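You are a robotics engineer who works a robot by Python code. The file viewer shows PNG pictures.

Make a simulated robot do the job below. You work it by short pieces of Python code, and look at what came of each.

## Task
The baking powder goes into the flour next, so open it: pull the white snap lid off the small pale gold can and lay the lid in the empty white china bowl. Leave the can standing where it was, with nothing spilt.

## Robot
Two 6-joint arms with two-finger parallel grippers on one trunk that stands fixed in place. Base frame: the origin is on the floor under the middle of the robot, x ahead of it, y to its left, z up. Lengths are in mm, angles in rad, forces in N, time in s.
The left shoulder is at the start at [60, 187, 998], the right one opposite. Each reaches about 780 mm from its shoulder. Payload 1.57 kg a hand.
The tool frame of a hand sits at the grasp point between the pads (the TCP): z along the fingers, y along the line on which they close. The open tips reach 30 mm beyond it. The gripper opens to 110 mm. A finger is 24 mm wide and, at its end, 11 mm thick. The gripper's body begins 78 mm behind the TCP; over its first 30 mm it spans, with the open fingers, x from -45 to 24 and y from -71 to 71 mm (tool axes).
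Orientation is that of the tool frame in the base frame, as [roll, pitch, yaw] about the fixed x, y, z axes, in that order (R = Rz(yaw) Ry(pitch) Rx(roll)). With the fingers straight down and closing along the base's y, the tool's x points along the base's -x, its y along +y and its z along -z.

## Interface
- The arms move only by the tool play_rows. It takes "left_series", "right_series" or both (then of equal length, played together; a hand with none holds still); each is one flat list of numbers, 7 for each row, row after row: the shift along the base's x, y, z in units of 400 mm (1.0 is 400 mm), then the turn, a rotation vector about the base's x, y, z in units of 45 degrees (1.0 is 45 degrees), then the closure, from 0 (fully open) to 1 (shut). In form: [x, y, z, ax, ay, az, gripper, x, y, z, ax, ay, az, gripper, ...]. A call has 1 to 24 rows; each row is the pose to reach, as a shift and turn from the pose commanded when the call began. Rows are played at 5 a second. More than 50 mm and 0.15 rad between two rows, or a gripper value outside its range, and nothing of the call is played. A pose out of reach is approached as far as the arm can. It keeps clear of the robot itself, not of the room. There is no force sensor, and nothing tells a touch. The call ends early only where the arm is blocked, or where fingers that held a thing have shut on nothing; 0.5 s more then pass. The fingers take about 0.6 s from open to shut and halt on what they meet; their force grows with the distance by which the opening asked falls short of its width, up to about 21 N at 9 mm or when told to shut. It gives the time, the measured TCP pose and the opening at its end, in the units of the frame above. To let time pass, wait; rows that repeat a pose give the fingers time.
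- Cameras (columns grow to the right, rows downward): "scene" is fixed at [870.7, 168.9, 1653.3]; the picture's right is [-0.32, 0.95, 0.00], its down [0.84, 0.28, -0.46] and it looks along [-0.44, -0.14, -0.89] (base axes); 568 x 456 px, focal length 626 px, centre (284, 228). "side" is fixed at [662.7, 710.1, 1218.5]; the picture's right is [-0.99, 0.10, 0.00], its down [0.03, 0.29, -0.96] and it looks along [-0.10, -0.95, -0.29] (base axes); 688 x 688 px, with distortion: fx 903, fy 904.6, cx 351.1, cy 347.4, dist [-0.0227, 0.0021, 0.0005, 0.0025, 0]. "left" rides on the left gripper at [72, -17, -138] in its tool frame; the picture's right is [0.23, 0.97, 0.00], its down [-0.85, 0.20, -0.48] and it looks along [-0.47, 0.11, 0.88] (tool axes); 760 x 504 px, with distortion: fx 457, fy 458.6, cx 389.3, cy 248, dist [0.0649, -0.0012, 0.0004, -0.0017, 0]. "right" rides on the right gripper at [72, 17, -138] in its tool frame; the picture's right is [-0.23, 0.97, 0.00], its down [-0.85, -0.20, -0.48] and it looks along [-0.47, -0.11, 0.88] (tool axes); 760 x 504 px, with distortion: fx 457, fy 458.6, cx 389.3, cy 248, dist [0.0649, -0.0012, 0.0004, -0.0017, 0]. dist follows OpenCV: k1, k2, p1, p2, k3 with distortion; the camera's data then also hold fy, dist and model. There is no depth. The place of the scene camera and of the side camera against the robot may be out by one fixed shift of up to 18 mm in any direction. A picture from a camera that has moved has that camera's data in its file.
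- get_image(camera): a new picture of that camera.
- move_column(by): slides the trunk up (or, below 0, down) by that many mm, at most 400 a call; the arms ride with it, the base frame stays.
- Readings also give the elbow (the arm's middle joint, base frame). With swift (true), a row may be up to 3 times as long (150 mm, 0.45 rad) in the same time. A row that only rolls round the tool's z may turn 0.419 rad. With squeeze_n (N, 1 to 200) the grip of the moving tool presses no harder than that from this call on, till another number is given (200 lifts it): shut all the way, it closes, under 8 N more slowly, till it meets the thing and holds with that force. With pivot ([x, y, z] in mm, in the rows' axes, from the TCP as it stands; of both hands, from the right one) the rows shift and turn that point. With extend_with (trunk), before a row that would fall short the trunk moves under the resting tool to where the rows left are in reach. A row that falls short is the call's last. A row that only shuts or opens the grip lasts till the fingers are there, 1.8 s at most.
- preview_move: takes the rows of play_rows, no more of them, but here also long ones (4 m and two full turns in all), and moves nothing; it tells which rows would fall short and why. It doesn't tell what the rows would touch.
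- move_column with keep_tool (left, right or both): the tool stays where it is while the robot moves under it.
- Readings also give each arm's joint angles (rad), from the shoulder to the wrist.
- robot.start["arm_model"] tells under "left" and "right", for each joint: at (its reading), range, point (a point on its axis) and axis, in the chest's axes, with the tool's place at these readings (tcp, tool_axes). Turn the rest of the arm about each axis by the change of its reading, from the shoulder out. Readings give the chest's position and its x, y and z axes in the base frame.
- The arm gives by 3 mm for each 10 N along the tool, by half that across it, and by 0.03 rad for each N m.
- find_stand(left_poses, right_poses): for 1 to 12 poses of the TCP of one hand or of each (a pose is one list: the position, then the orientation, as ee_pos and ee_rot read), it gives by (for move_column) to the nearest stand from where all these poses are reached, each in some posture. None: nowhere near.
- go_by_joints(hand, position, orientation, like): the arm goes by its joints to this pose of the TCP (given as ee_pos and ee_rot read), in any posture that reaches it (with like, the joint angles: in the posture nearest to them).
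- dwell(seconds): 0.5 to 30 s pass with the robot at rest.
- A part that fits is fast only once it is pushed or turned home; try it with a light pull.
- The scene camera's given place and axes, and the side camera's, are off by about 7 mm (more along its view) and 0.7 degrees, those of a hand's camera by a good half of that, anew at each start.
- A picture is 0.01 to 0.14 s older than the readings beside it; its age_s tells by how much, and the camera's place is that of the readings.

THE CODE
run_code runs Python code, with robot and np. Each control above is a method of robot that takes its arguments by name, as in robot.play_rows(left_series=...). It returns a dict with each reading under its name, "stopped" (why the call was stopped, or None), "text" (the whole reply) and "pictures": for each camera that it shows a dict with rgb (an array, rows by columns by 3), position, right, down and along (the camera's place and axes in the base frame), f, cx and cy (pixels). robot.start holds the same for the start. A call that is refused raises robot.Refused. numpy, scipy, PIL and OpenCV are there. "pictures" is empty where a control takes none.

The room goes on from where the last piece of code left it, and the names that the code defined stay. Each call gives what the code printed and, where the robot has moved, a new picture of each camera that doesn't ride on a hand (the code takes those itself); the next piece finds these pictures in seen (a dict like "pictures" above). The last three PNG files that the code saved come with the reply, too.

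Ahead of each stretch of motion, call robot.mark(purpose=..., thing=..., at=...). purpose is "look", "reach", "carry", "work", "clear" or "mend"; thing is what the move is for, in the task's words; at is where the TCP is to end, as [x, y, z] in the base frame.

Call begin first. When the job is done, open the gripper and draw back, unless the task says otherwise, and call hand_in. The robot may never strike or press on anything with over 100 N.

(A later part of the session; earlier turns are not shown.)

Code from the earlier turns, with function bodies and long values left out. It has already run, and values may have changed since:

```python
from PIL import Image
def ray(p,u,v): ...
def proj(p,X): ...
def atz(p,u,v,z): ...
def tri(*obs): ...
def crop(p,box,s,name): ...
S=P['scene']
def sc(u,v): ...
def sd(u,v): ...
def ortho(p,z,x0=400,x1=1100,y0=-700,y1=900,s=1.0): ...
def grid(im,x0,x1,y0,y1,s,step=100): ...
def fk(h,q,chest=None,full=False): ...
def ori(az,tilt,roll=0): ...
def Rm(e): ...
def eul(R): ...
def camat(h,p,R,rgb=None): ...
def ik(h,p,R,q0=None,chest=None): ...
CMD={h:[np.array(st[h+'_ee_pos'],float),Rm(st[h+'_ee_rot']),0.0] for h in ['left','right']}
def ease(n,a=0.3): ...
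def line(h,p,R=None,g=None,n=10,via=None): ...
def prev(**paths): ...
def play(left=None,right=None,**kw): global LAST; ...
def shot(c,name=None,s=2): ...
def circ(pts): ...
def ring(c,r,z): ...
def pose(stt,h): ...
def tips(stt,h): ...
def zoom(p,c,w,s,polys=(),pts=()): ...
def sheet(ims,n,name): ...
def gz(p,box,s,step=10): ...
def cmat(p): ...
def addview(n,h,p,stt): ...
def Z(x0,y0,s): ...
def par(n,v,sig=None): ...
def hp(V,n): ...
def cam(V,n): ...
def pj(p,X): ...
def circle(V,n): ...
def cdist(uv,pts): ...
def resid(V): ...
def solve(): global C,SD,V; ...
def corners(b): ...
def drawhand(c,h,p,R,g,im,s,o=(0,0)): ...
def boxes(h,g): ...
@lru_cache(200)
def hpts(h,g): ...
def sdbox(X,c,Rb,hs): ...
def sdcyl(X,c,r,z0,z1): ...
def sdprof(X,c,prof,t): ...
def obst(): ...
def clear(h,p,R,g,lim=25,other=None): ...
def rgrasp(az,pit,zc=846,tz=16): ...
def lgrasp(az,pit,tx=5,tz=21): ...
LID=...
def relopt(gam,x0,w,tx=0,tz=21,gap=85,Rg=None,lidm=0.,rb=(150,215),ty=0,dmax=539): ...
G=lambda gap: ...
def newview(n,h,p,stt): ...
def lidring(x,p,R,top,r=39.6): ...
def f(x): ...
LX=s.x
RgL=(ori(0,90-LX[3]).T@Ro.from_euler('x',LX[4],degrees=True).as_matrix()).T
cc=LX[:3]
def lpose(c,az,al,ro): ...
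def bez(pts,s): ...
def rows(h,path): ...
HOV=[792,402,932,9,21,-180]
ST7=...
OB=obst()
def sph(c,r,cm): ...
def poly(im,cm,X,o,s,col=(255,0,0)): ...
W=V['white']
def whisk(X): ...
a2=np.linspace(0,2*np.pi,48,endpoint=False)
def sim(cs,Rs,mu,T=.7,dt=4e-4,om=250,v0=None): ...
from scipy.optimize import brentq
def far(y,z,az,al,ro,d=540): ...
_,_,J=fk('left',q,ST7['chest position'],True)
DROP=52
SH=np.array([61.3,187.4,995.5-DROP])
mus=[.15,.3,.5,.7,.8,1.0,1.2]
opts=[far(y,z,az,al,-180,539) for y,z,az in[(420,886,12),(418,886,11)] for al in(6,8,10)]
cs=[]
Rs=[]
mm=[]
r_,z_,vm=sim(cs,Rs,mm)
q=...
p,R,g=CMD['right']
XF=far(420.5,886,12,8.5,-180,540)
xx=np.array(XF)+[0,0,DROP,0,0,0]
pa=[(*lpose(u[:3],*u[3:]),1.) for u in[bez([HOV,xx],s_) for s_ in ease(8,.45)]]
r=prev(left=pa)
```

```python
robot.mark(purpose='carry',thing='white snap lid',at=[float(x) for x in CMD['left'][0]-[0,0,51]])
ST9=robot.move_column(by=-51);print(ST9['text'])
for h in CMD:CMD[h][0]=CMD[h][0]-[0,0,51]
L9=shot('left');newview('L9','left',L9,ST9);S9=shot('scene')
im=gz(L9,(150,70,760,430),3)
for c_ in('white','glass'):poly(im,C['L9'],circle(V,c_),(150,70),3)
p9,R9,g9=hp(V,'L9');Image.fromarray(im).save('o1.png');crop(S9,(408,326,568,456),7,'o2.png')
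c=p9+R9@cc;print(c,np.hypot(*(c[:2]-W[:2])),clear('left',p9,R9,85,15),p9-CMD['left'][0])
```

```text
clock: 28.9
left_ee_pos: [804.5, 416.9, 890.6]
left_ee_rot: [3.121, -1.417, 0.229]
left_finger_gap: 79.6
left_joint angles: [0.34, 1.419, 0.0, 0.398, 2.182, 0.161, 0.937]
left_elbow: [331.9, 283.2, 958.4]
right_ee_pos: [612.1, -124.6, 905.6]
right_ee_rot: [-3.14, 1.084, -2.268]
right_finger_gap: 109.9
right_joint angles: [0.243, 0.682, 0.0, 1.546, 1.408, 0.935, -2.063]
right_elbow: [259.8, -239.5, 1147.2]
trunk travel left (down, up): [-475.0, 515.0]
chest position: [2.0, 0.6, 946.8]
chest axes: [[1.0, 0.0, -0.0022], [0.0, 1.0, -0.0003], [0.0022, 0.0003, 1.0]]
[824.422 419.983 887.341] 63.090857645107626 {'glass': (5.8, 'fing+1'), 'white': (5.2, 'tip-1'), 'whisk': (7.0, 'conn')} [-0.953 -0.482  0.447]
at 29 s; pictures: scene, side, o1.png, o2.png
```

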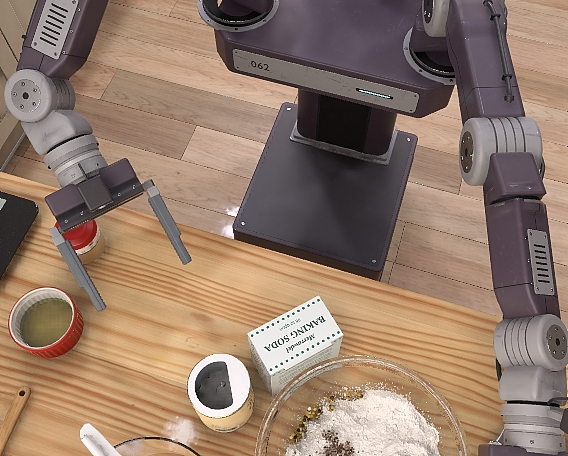

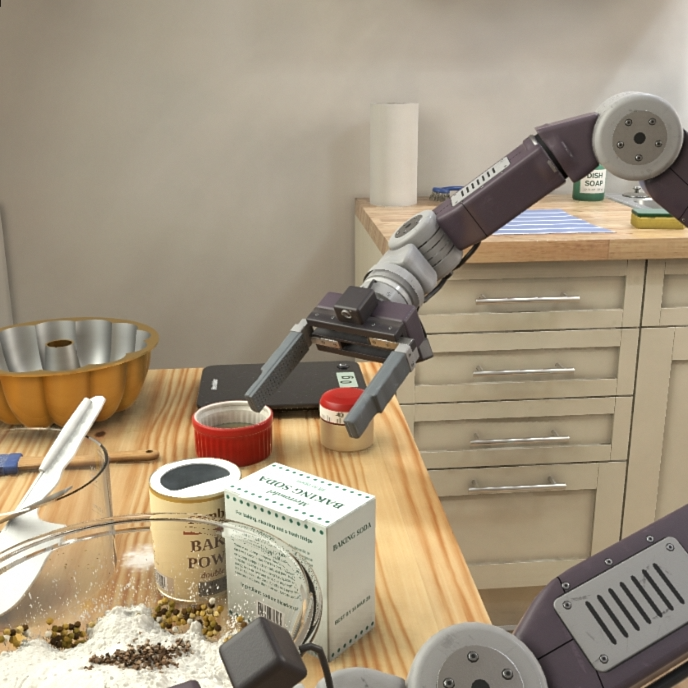

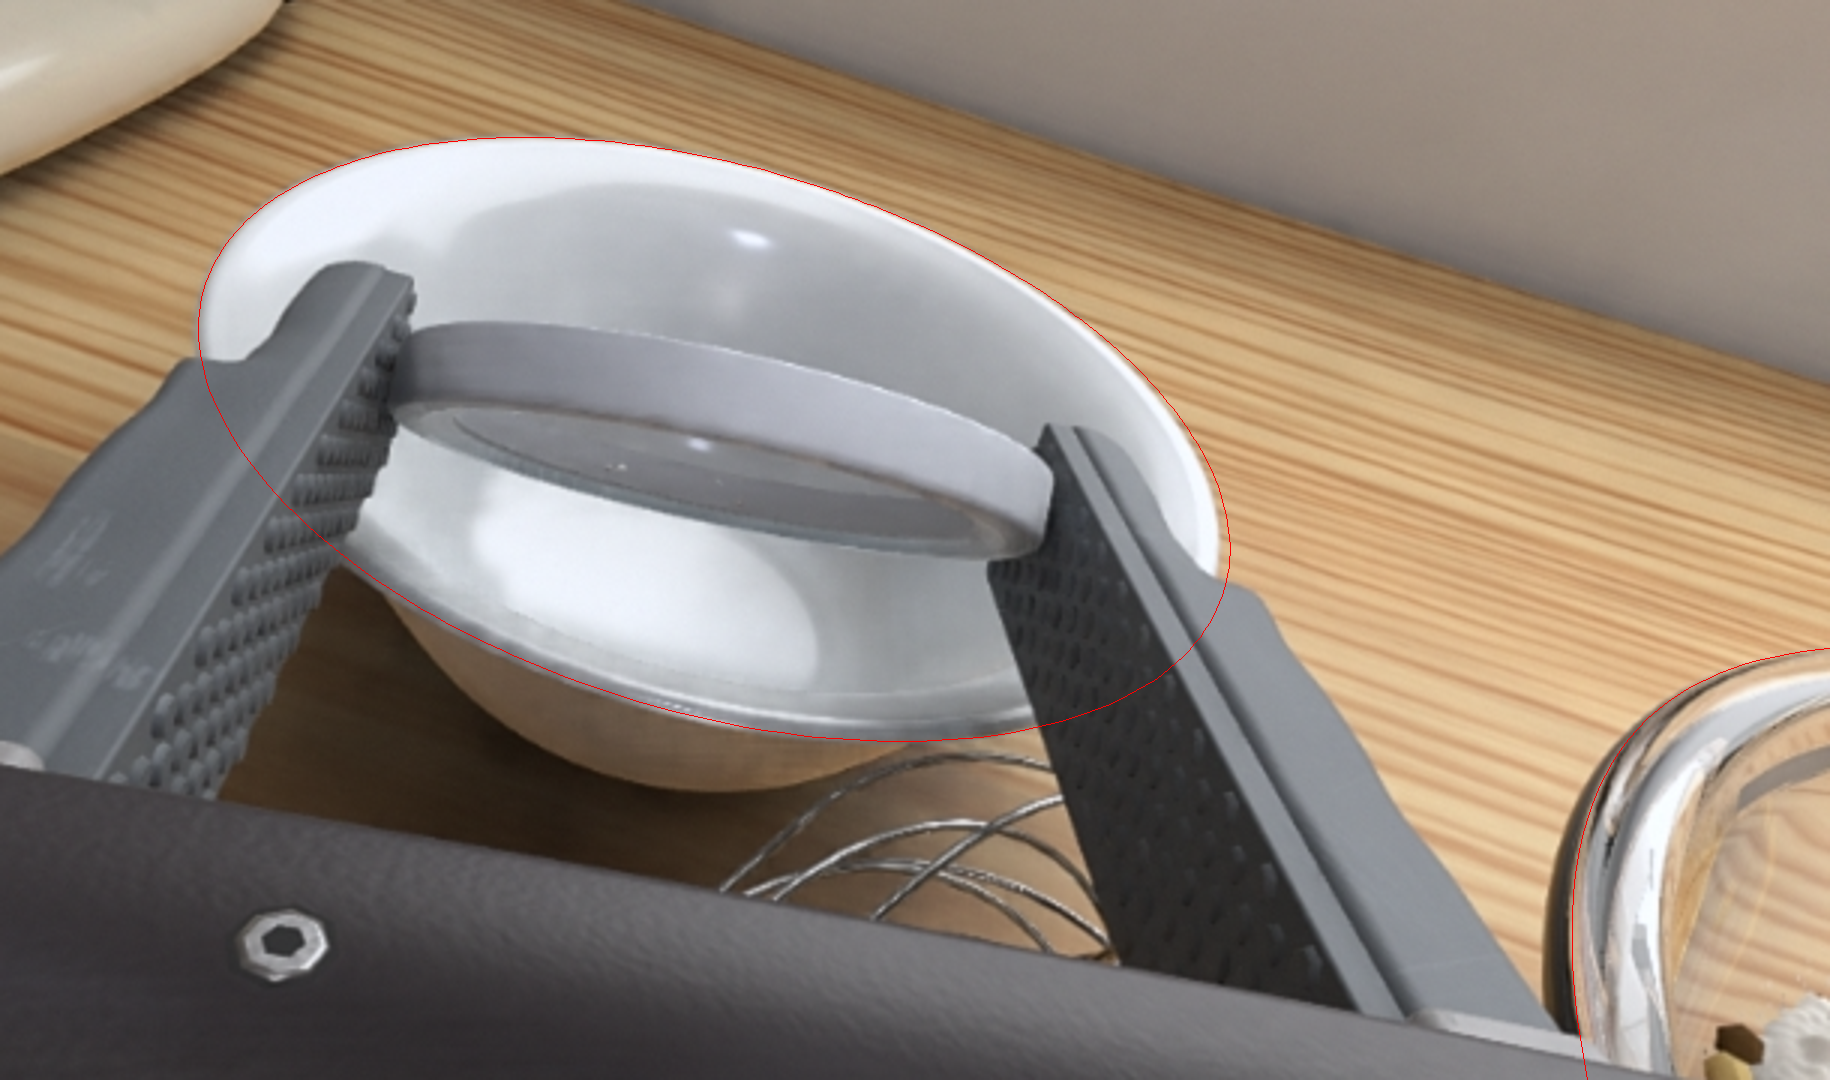

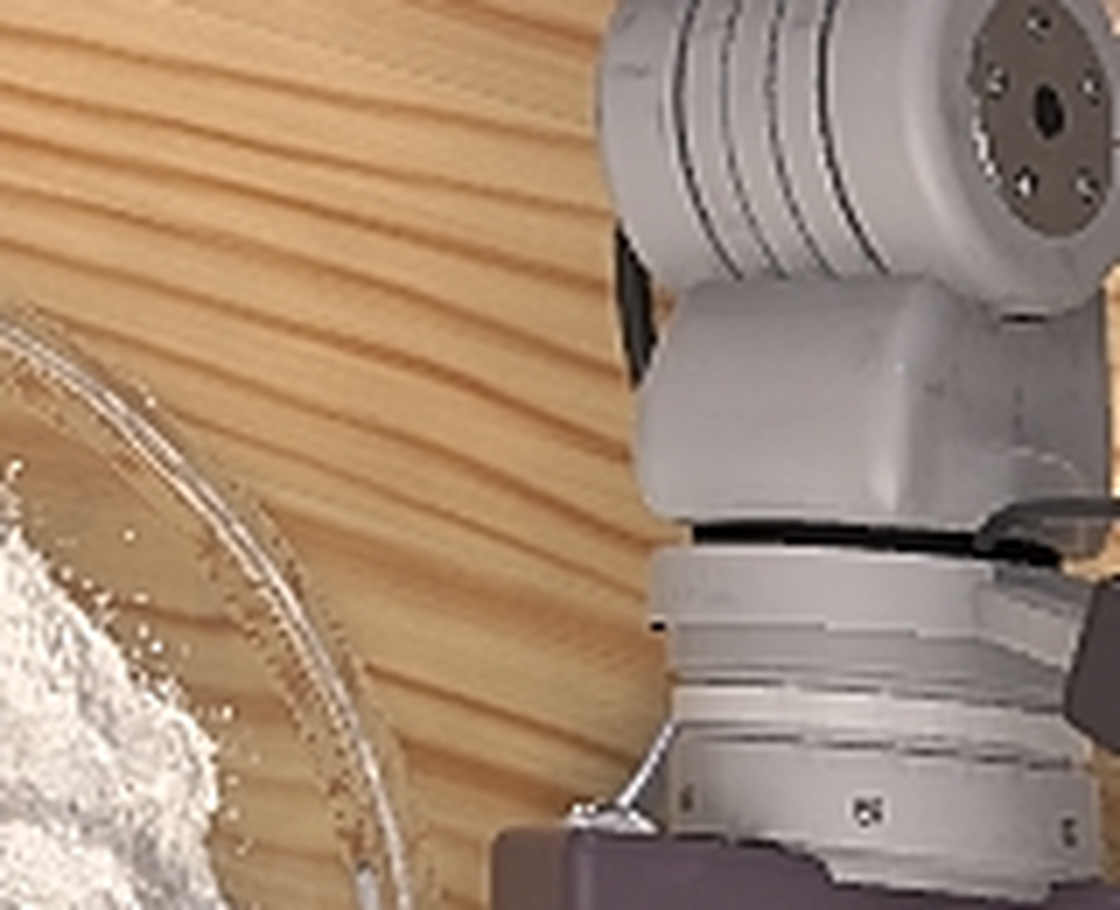

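```python
p,R,_=CMD['left'];d=np.array([0.4,0.3,-2.5])
pa=[(p+d,R,1.),(p+d,R,G(72)),(p+d,R,G(85.5))]
r=prev(left=pa)
if 'every row' in r['text']:
    robot.mark(purpose='carry',thing='white snap lid',at=[float(x) for x in p+d])
    ST10=play(left=pa)
    L10=shot('left','p1.png')
```

```text
every row is in reach
clock: 30.4
left_ee_pos: [806.7, 418.7, 886.9]
left_ee_rot: [3.121, -1.417, 0.231]
left_finger_gap: 84.9
left_joint angles: [0.342, 1.431, 0.0, 0.382, 2.157, 0.161, 0.962]
left_elbow: [328.5, 288.1, 955.9]
right_ee_pos: [613.9, -124.7, 904.8]
right_ee_rot: [3.142, 1.084, -2.27]
right_finger_gap: 109.9
right_joint angles: [0.243, 0.682, 0.0, 1.546, 1.408, 0.935, -2.063]
right_elbow: [259.8, -239.5, 1147.2]
left joints allow a turn about the tool's z of: [4.363, -2.269]
trunk travel left (down, up): [-475.0, 515.0]
chest position: [2.1, 0.6, 946.8]
chest axes: [[1.0, 0.0, -0.0024], [0.0, 1.0, -0.0004], [0.0024, 0.0004, 1.0]]
left err [0.9 1.7 0.4] [-0.004  0.005  0.001]
at 30 s; pictures: scene, side, p1.png
```

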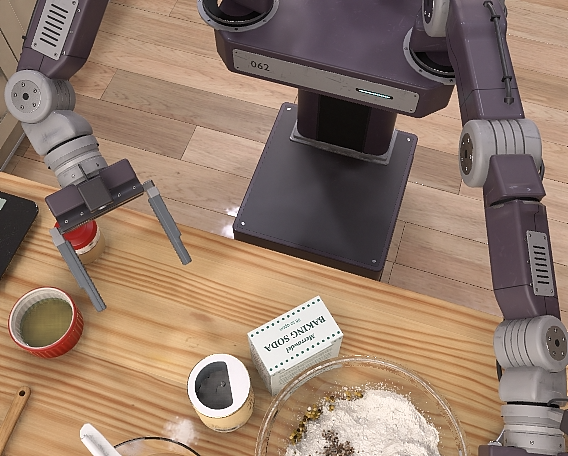

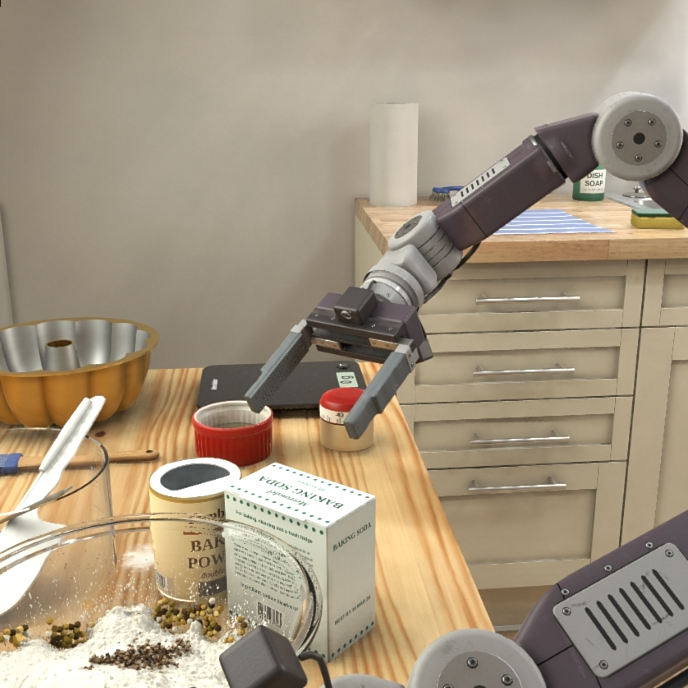

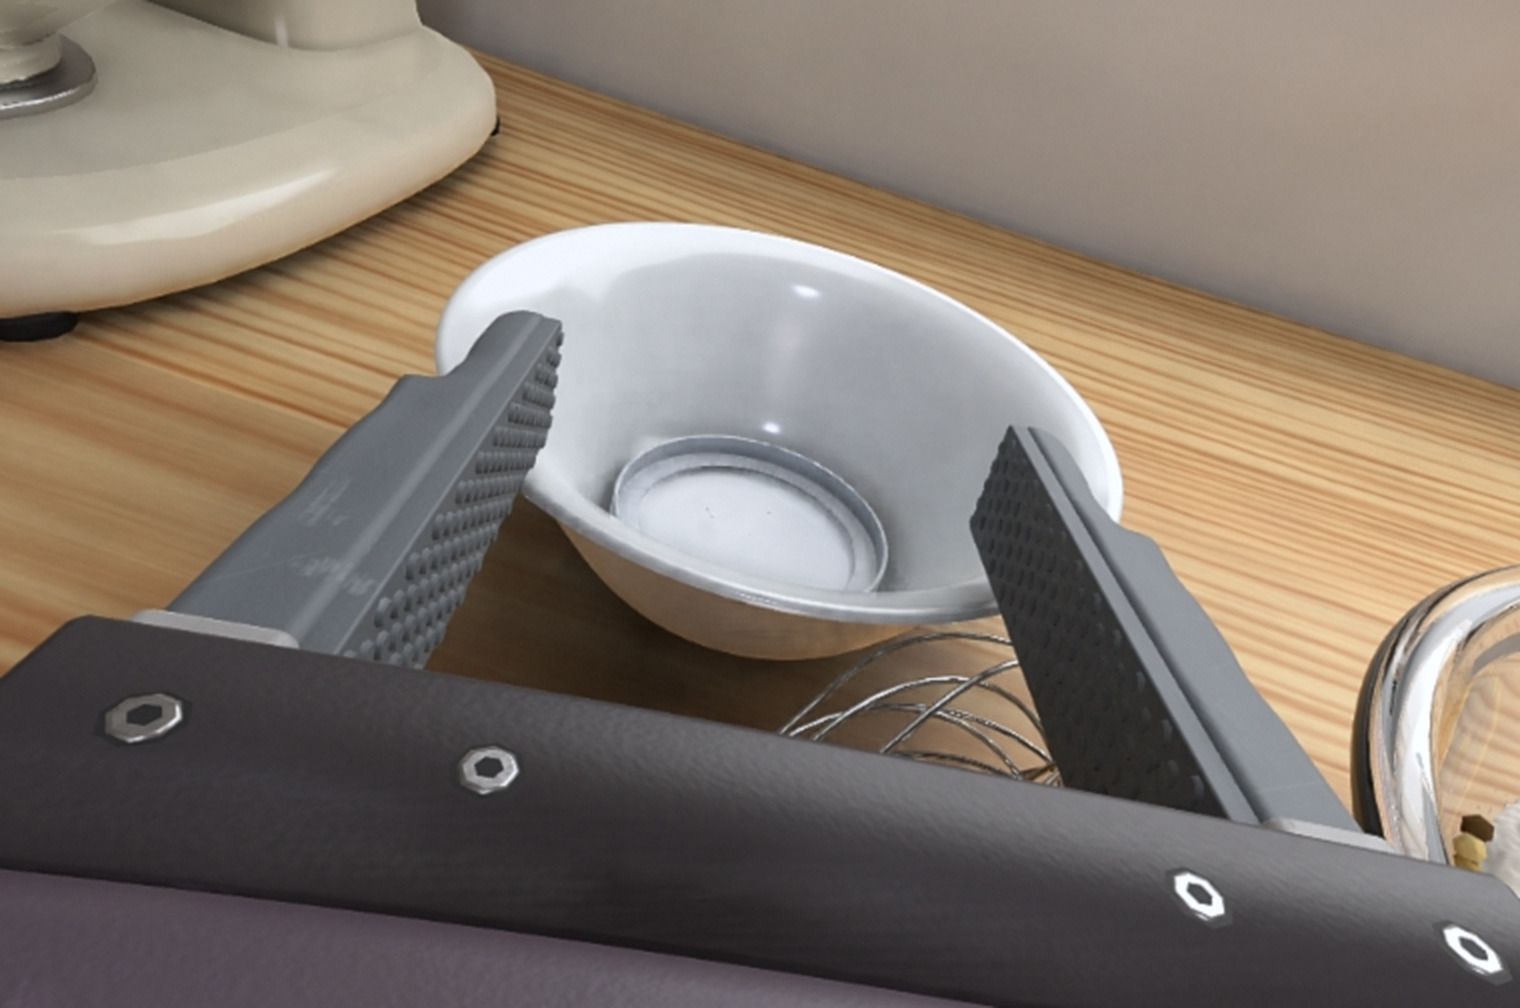

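```python
p,R,g=CMD['left'];c=p+R@cc
x0=[*c,12,8.5,-180]
ctrl=[x0,[c[0]-18,c[1]+2,c[2]+70,11,11,-180],[705,390,995,6,24,-180]]
pa=[];q=ST10['left_joint angles'];ok=True
for i,s_ in enumerate(ease(12)):
    u=bez(ctrl,s_);pp,RR_=lpose(u[:3],*u[3:]);gg=g*float(np.clip((9-i)/4,0,1));pa.append((pp,RR_,gg))
    q,e=ik('left',pp,RR_,q,[3,.6,944.5]);cl=clear('left',pp,RR_,110.6*(1-gg),15);print(q.round(2),round(e,1),cl);ok&=all(v[0]>2.5 for v in cl.values())
r=prev(left=pa)
if ok and 'every row' in r['text']:
    robot.mark(purpose='clear',thing='white snap lid',at=[float(x) for x in pa[-1][0]])
    ST11=play(left=pa)
    L11=shot('left','q1.png');S11=shot('scene')
    Image.fromarray(np.vstack([gz(S,(0,270,568,456),3),gz(S11,(0,270,568,456),3)])).save('q2.png')
```

```text
[0.34 1.42 0.   0.4  2.2  0.16 0.92] 0.0 {'glass': (6.0, 'fing+1'), 'white': (5.8, 'tip-1'), 'whisk': (6.8, 'conn')}
[0.34 1.36 0.   0.48 2.28 0.18 0.83] 0.0 {'glass': (6.7, 'fing+1'), 'white': (13.1, 'tip-1'), 'whisk': (14.8, 'fing+1')}
[0.35 1.29 0.   0.58 2.33 0.2  0.78] 0.0 {'glass': (10.7, 'body')}
[0.35 1.2  0.   0.7  2.32 0.21 0.79] 0.0 {}
[0.36 1.11 0.   0.82 2.26 0.22 0.84] 0.0 {}
[0.37 1.01 0.   0.92 2.15 0.23 0.93] 0.0 {}
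[0.38 0.92 0.   1.02 2.01 0.23 1.06] 0.0 {}
[0.39 0.83 0.   1.12 1.82 0.24 1.24] 0.0 {}
[0.4  0.75 0.   1.2  1.61 0.25 1.43] 0.0 {}
[0.41 0.68 0.   1.25 1.45 0.27 1.59] 0.0 {}
[0.41 0.64 0.   1.29 1.34 0.28 1.69] 0.0 {}
[0.41 0.62 0.   1.3  1.3  0.29 1.73] 0.0 {}
every row is in reach
clock: 33.6
left_ee_pos: [686.5, 388.7, 1003.8]
left_ee_rot: [3.134, -1.15, 0.113]
left_finger_gap: 109.7
left_joint angles: [0.414, 0.62, 0.0, 1.309, 1.304, 0.291, 1.723]
left_elbow: [234.0, 266.0, 1159.7]
right_ee_pos: [613.9, -124.8, 904.8]
right_ee_rot: [3.142, 1.084, -2.27]
right_finger_gap: 109.9
right_joint angles: [0.243, 0.684, 0.0, 1.545, 1.408, 0.935, -2.063]
right_elbow: [262.9, -234.8, 1144.0]
left joints allow a turn about the tool's z of: [4.712, -1.222]
trunk travel left (down, up): [-475.0, 515.0]
chest position: [1.7, 0.6, 946.8]
chest axes: [[1.0, 0.0, -0.0019], [0.0, 1.0, -0.0003], [0.0019, 0.0003, 1.0]]
left err [0.5 0.3 1.4] [-0.003  0.002  0.001]
at 34 s; pictures: scene, side, q1.png, q2.png
```

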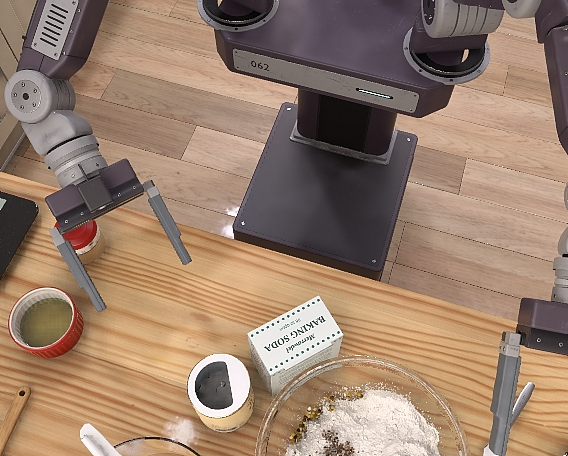

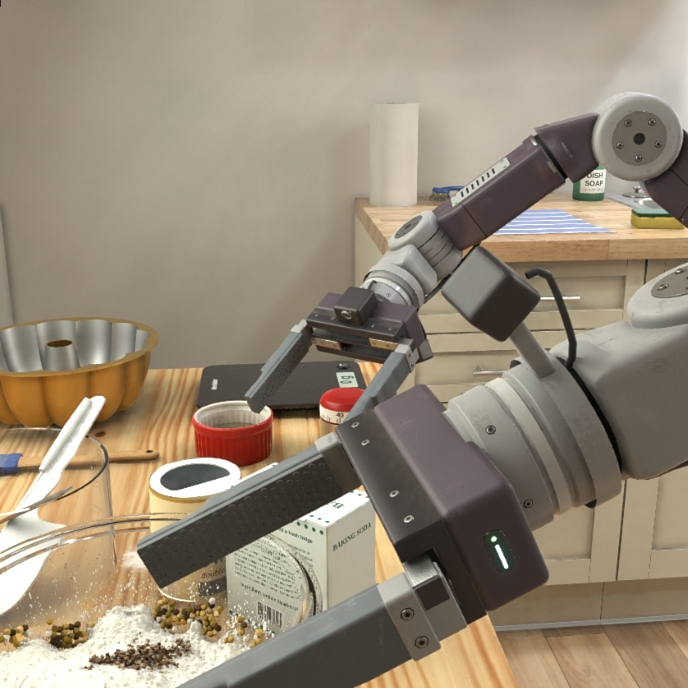

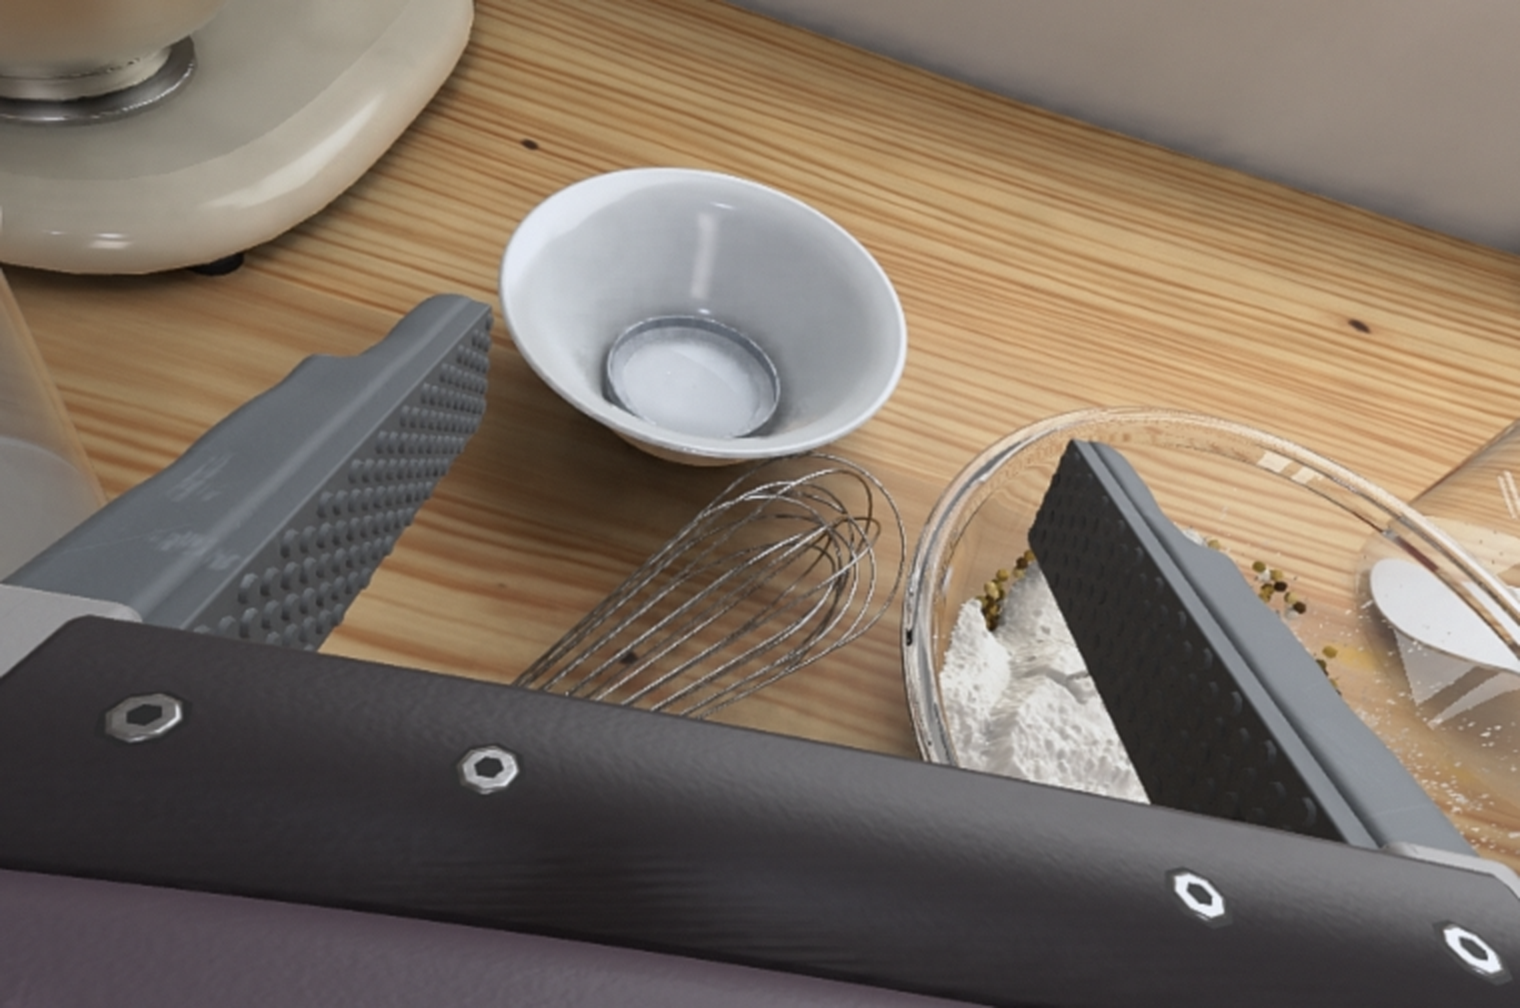

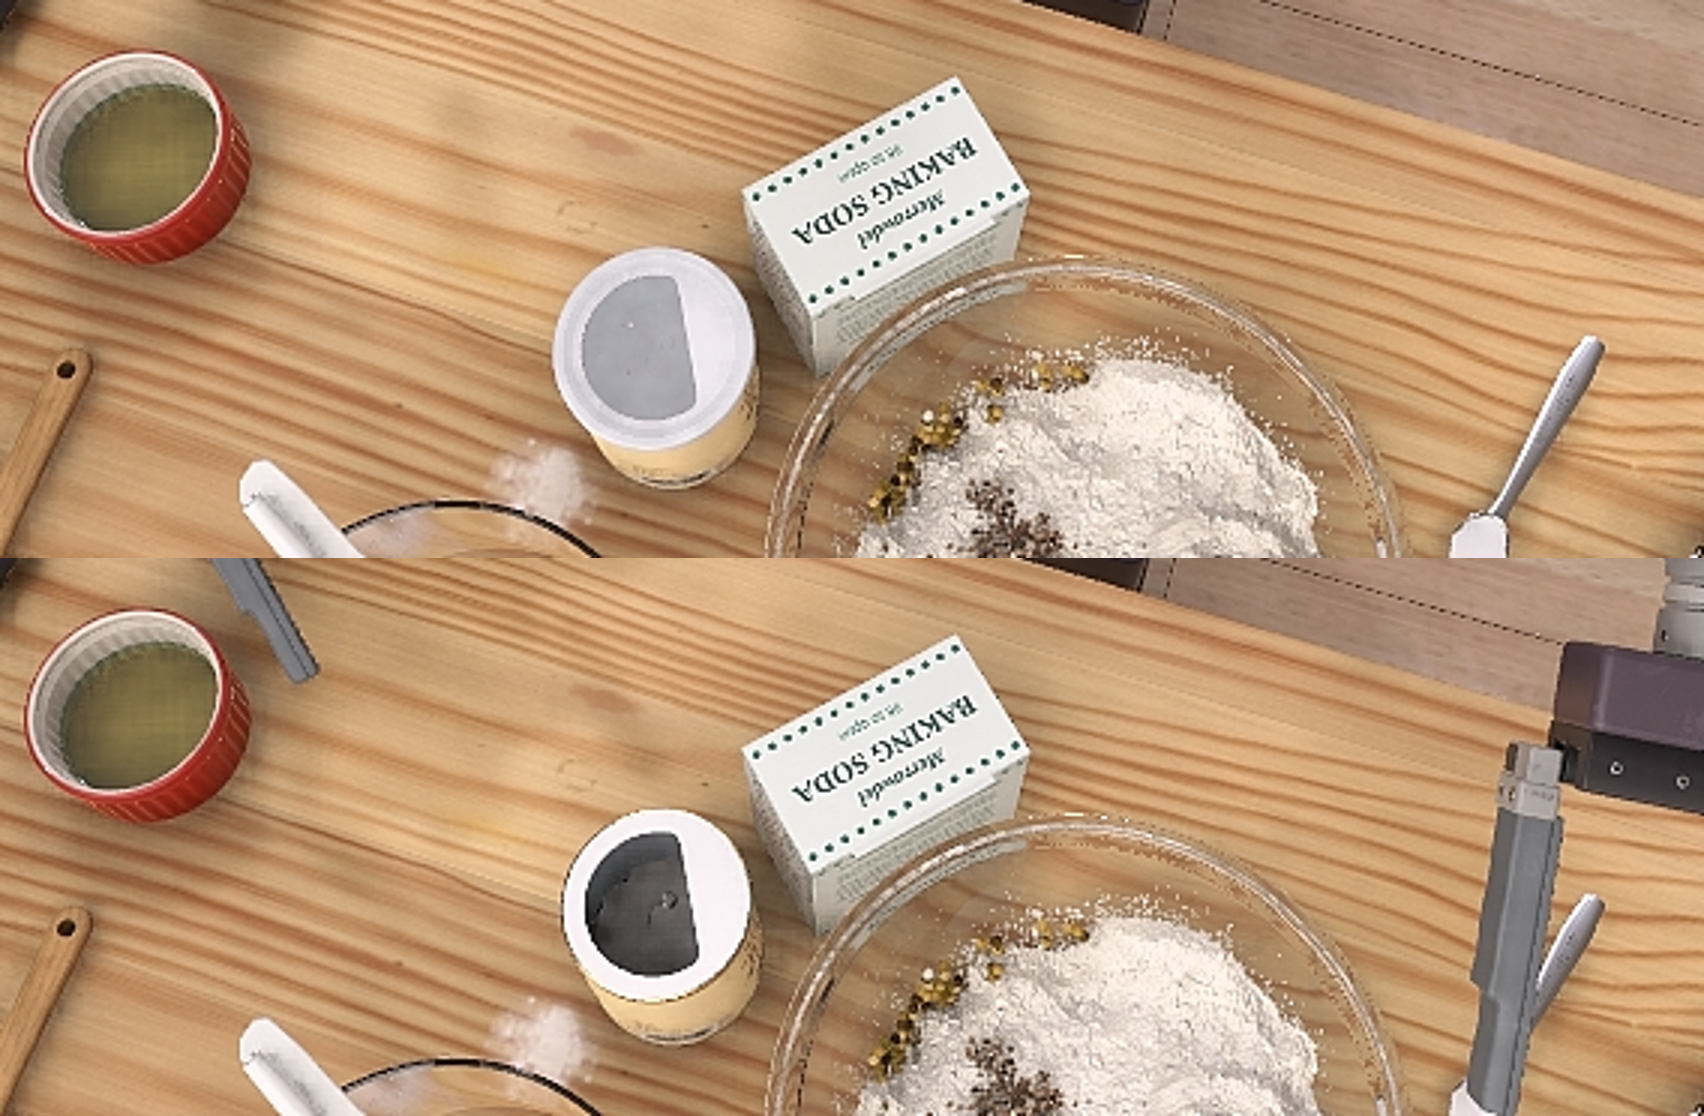

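Request:
hand_in()

```text
Handed in.
```

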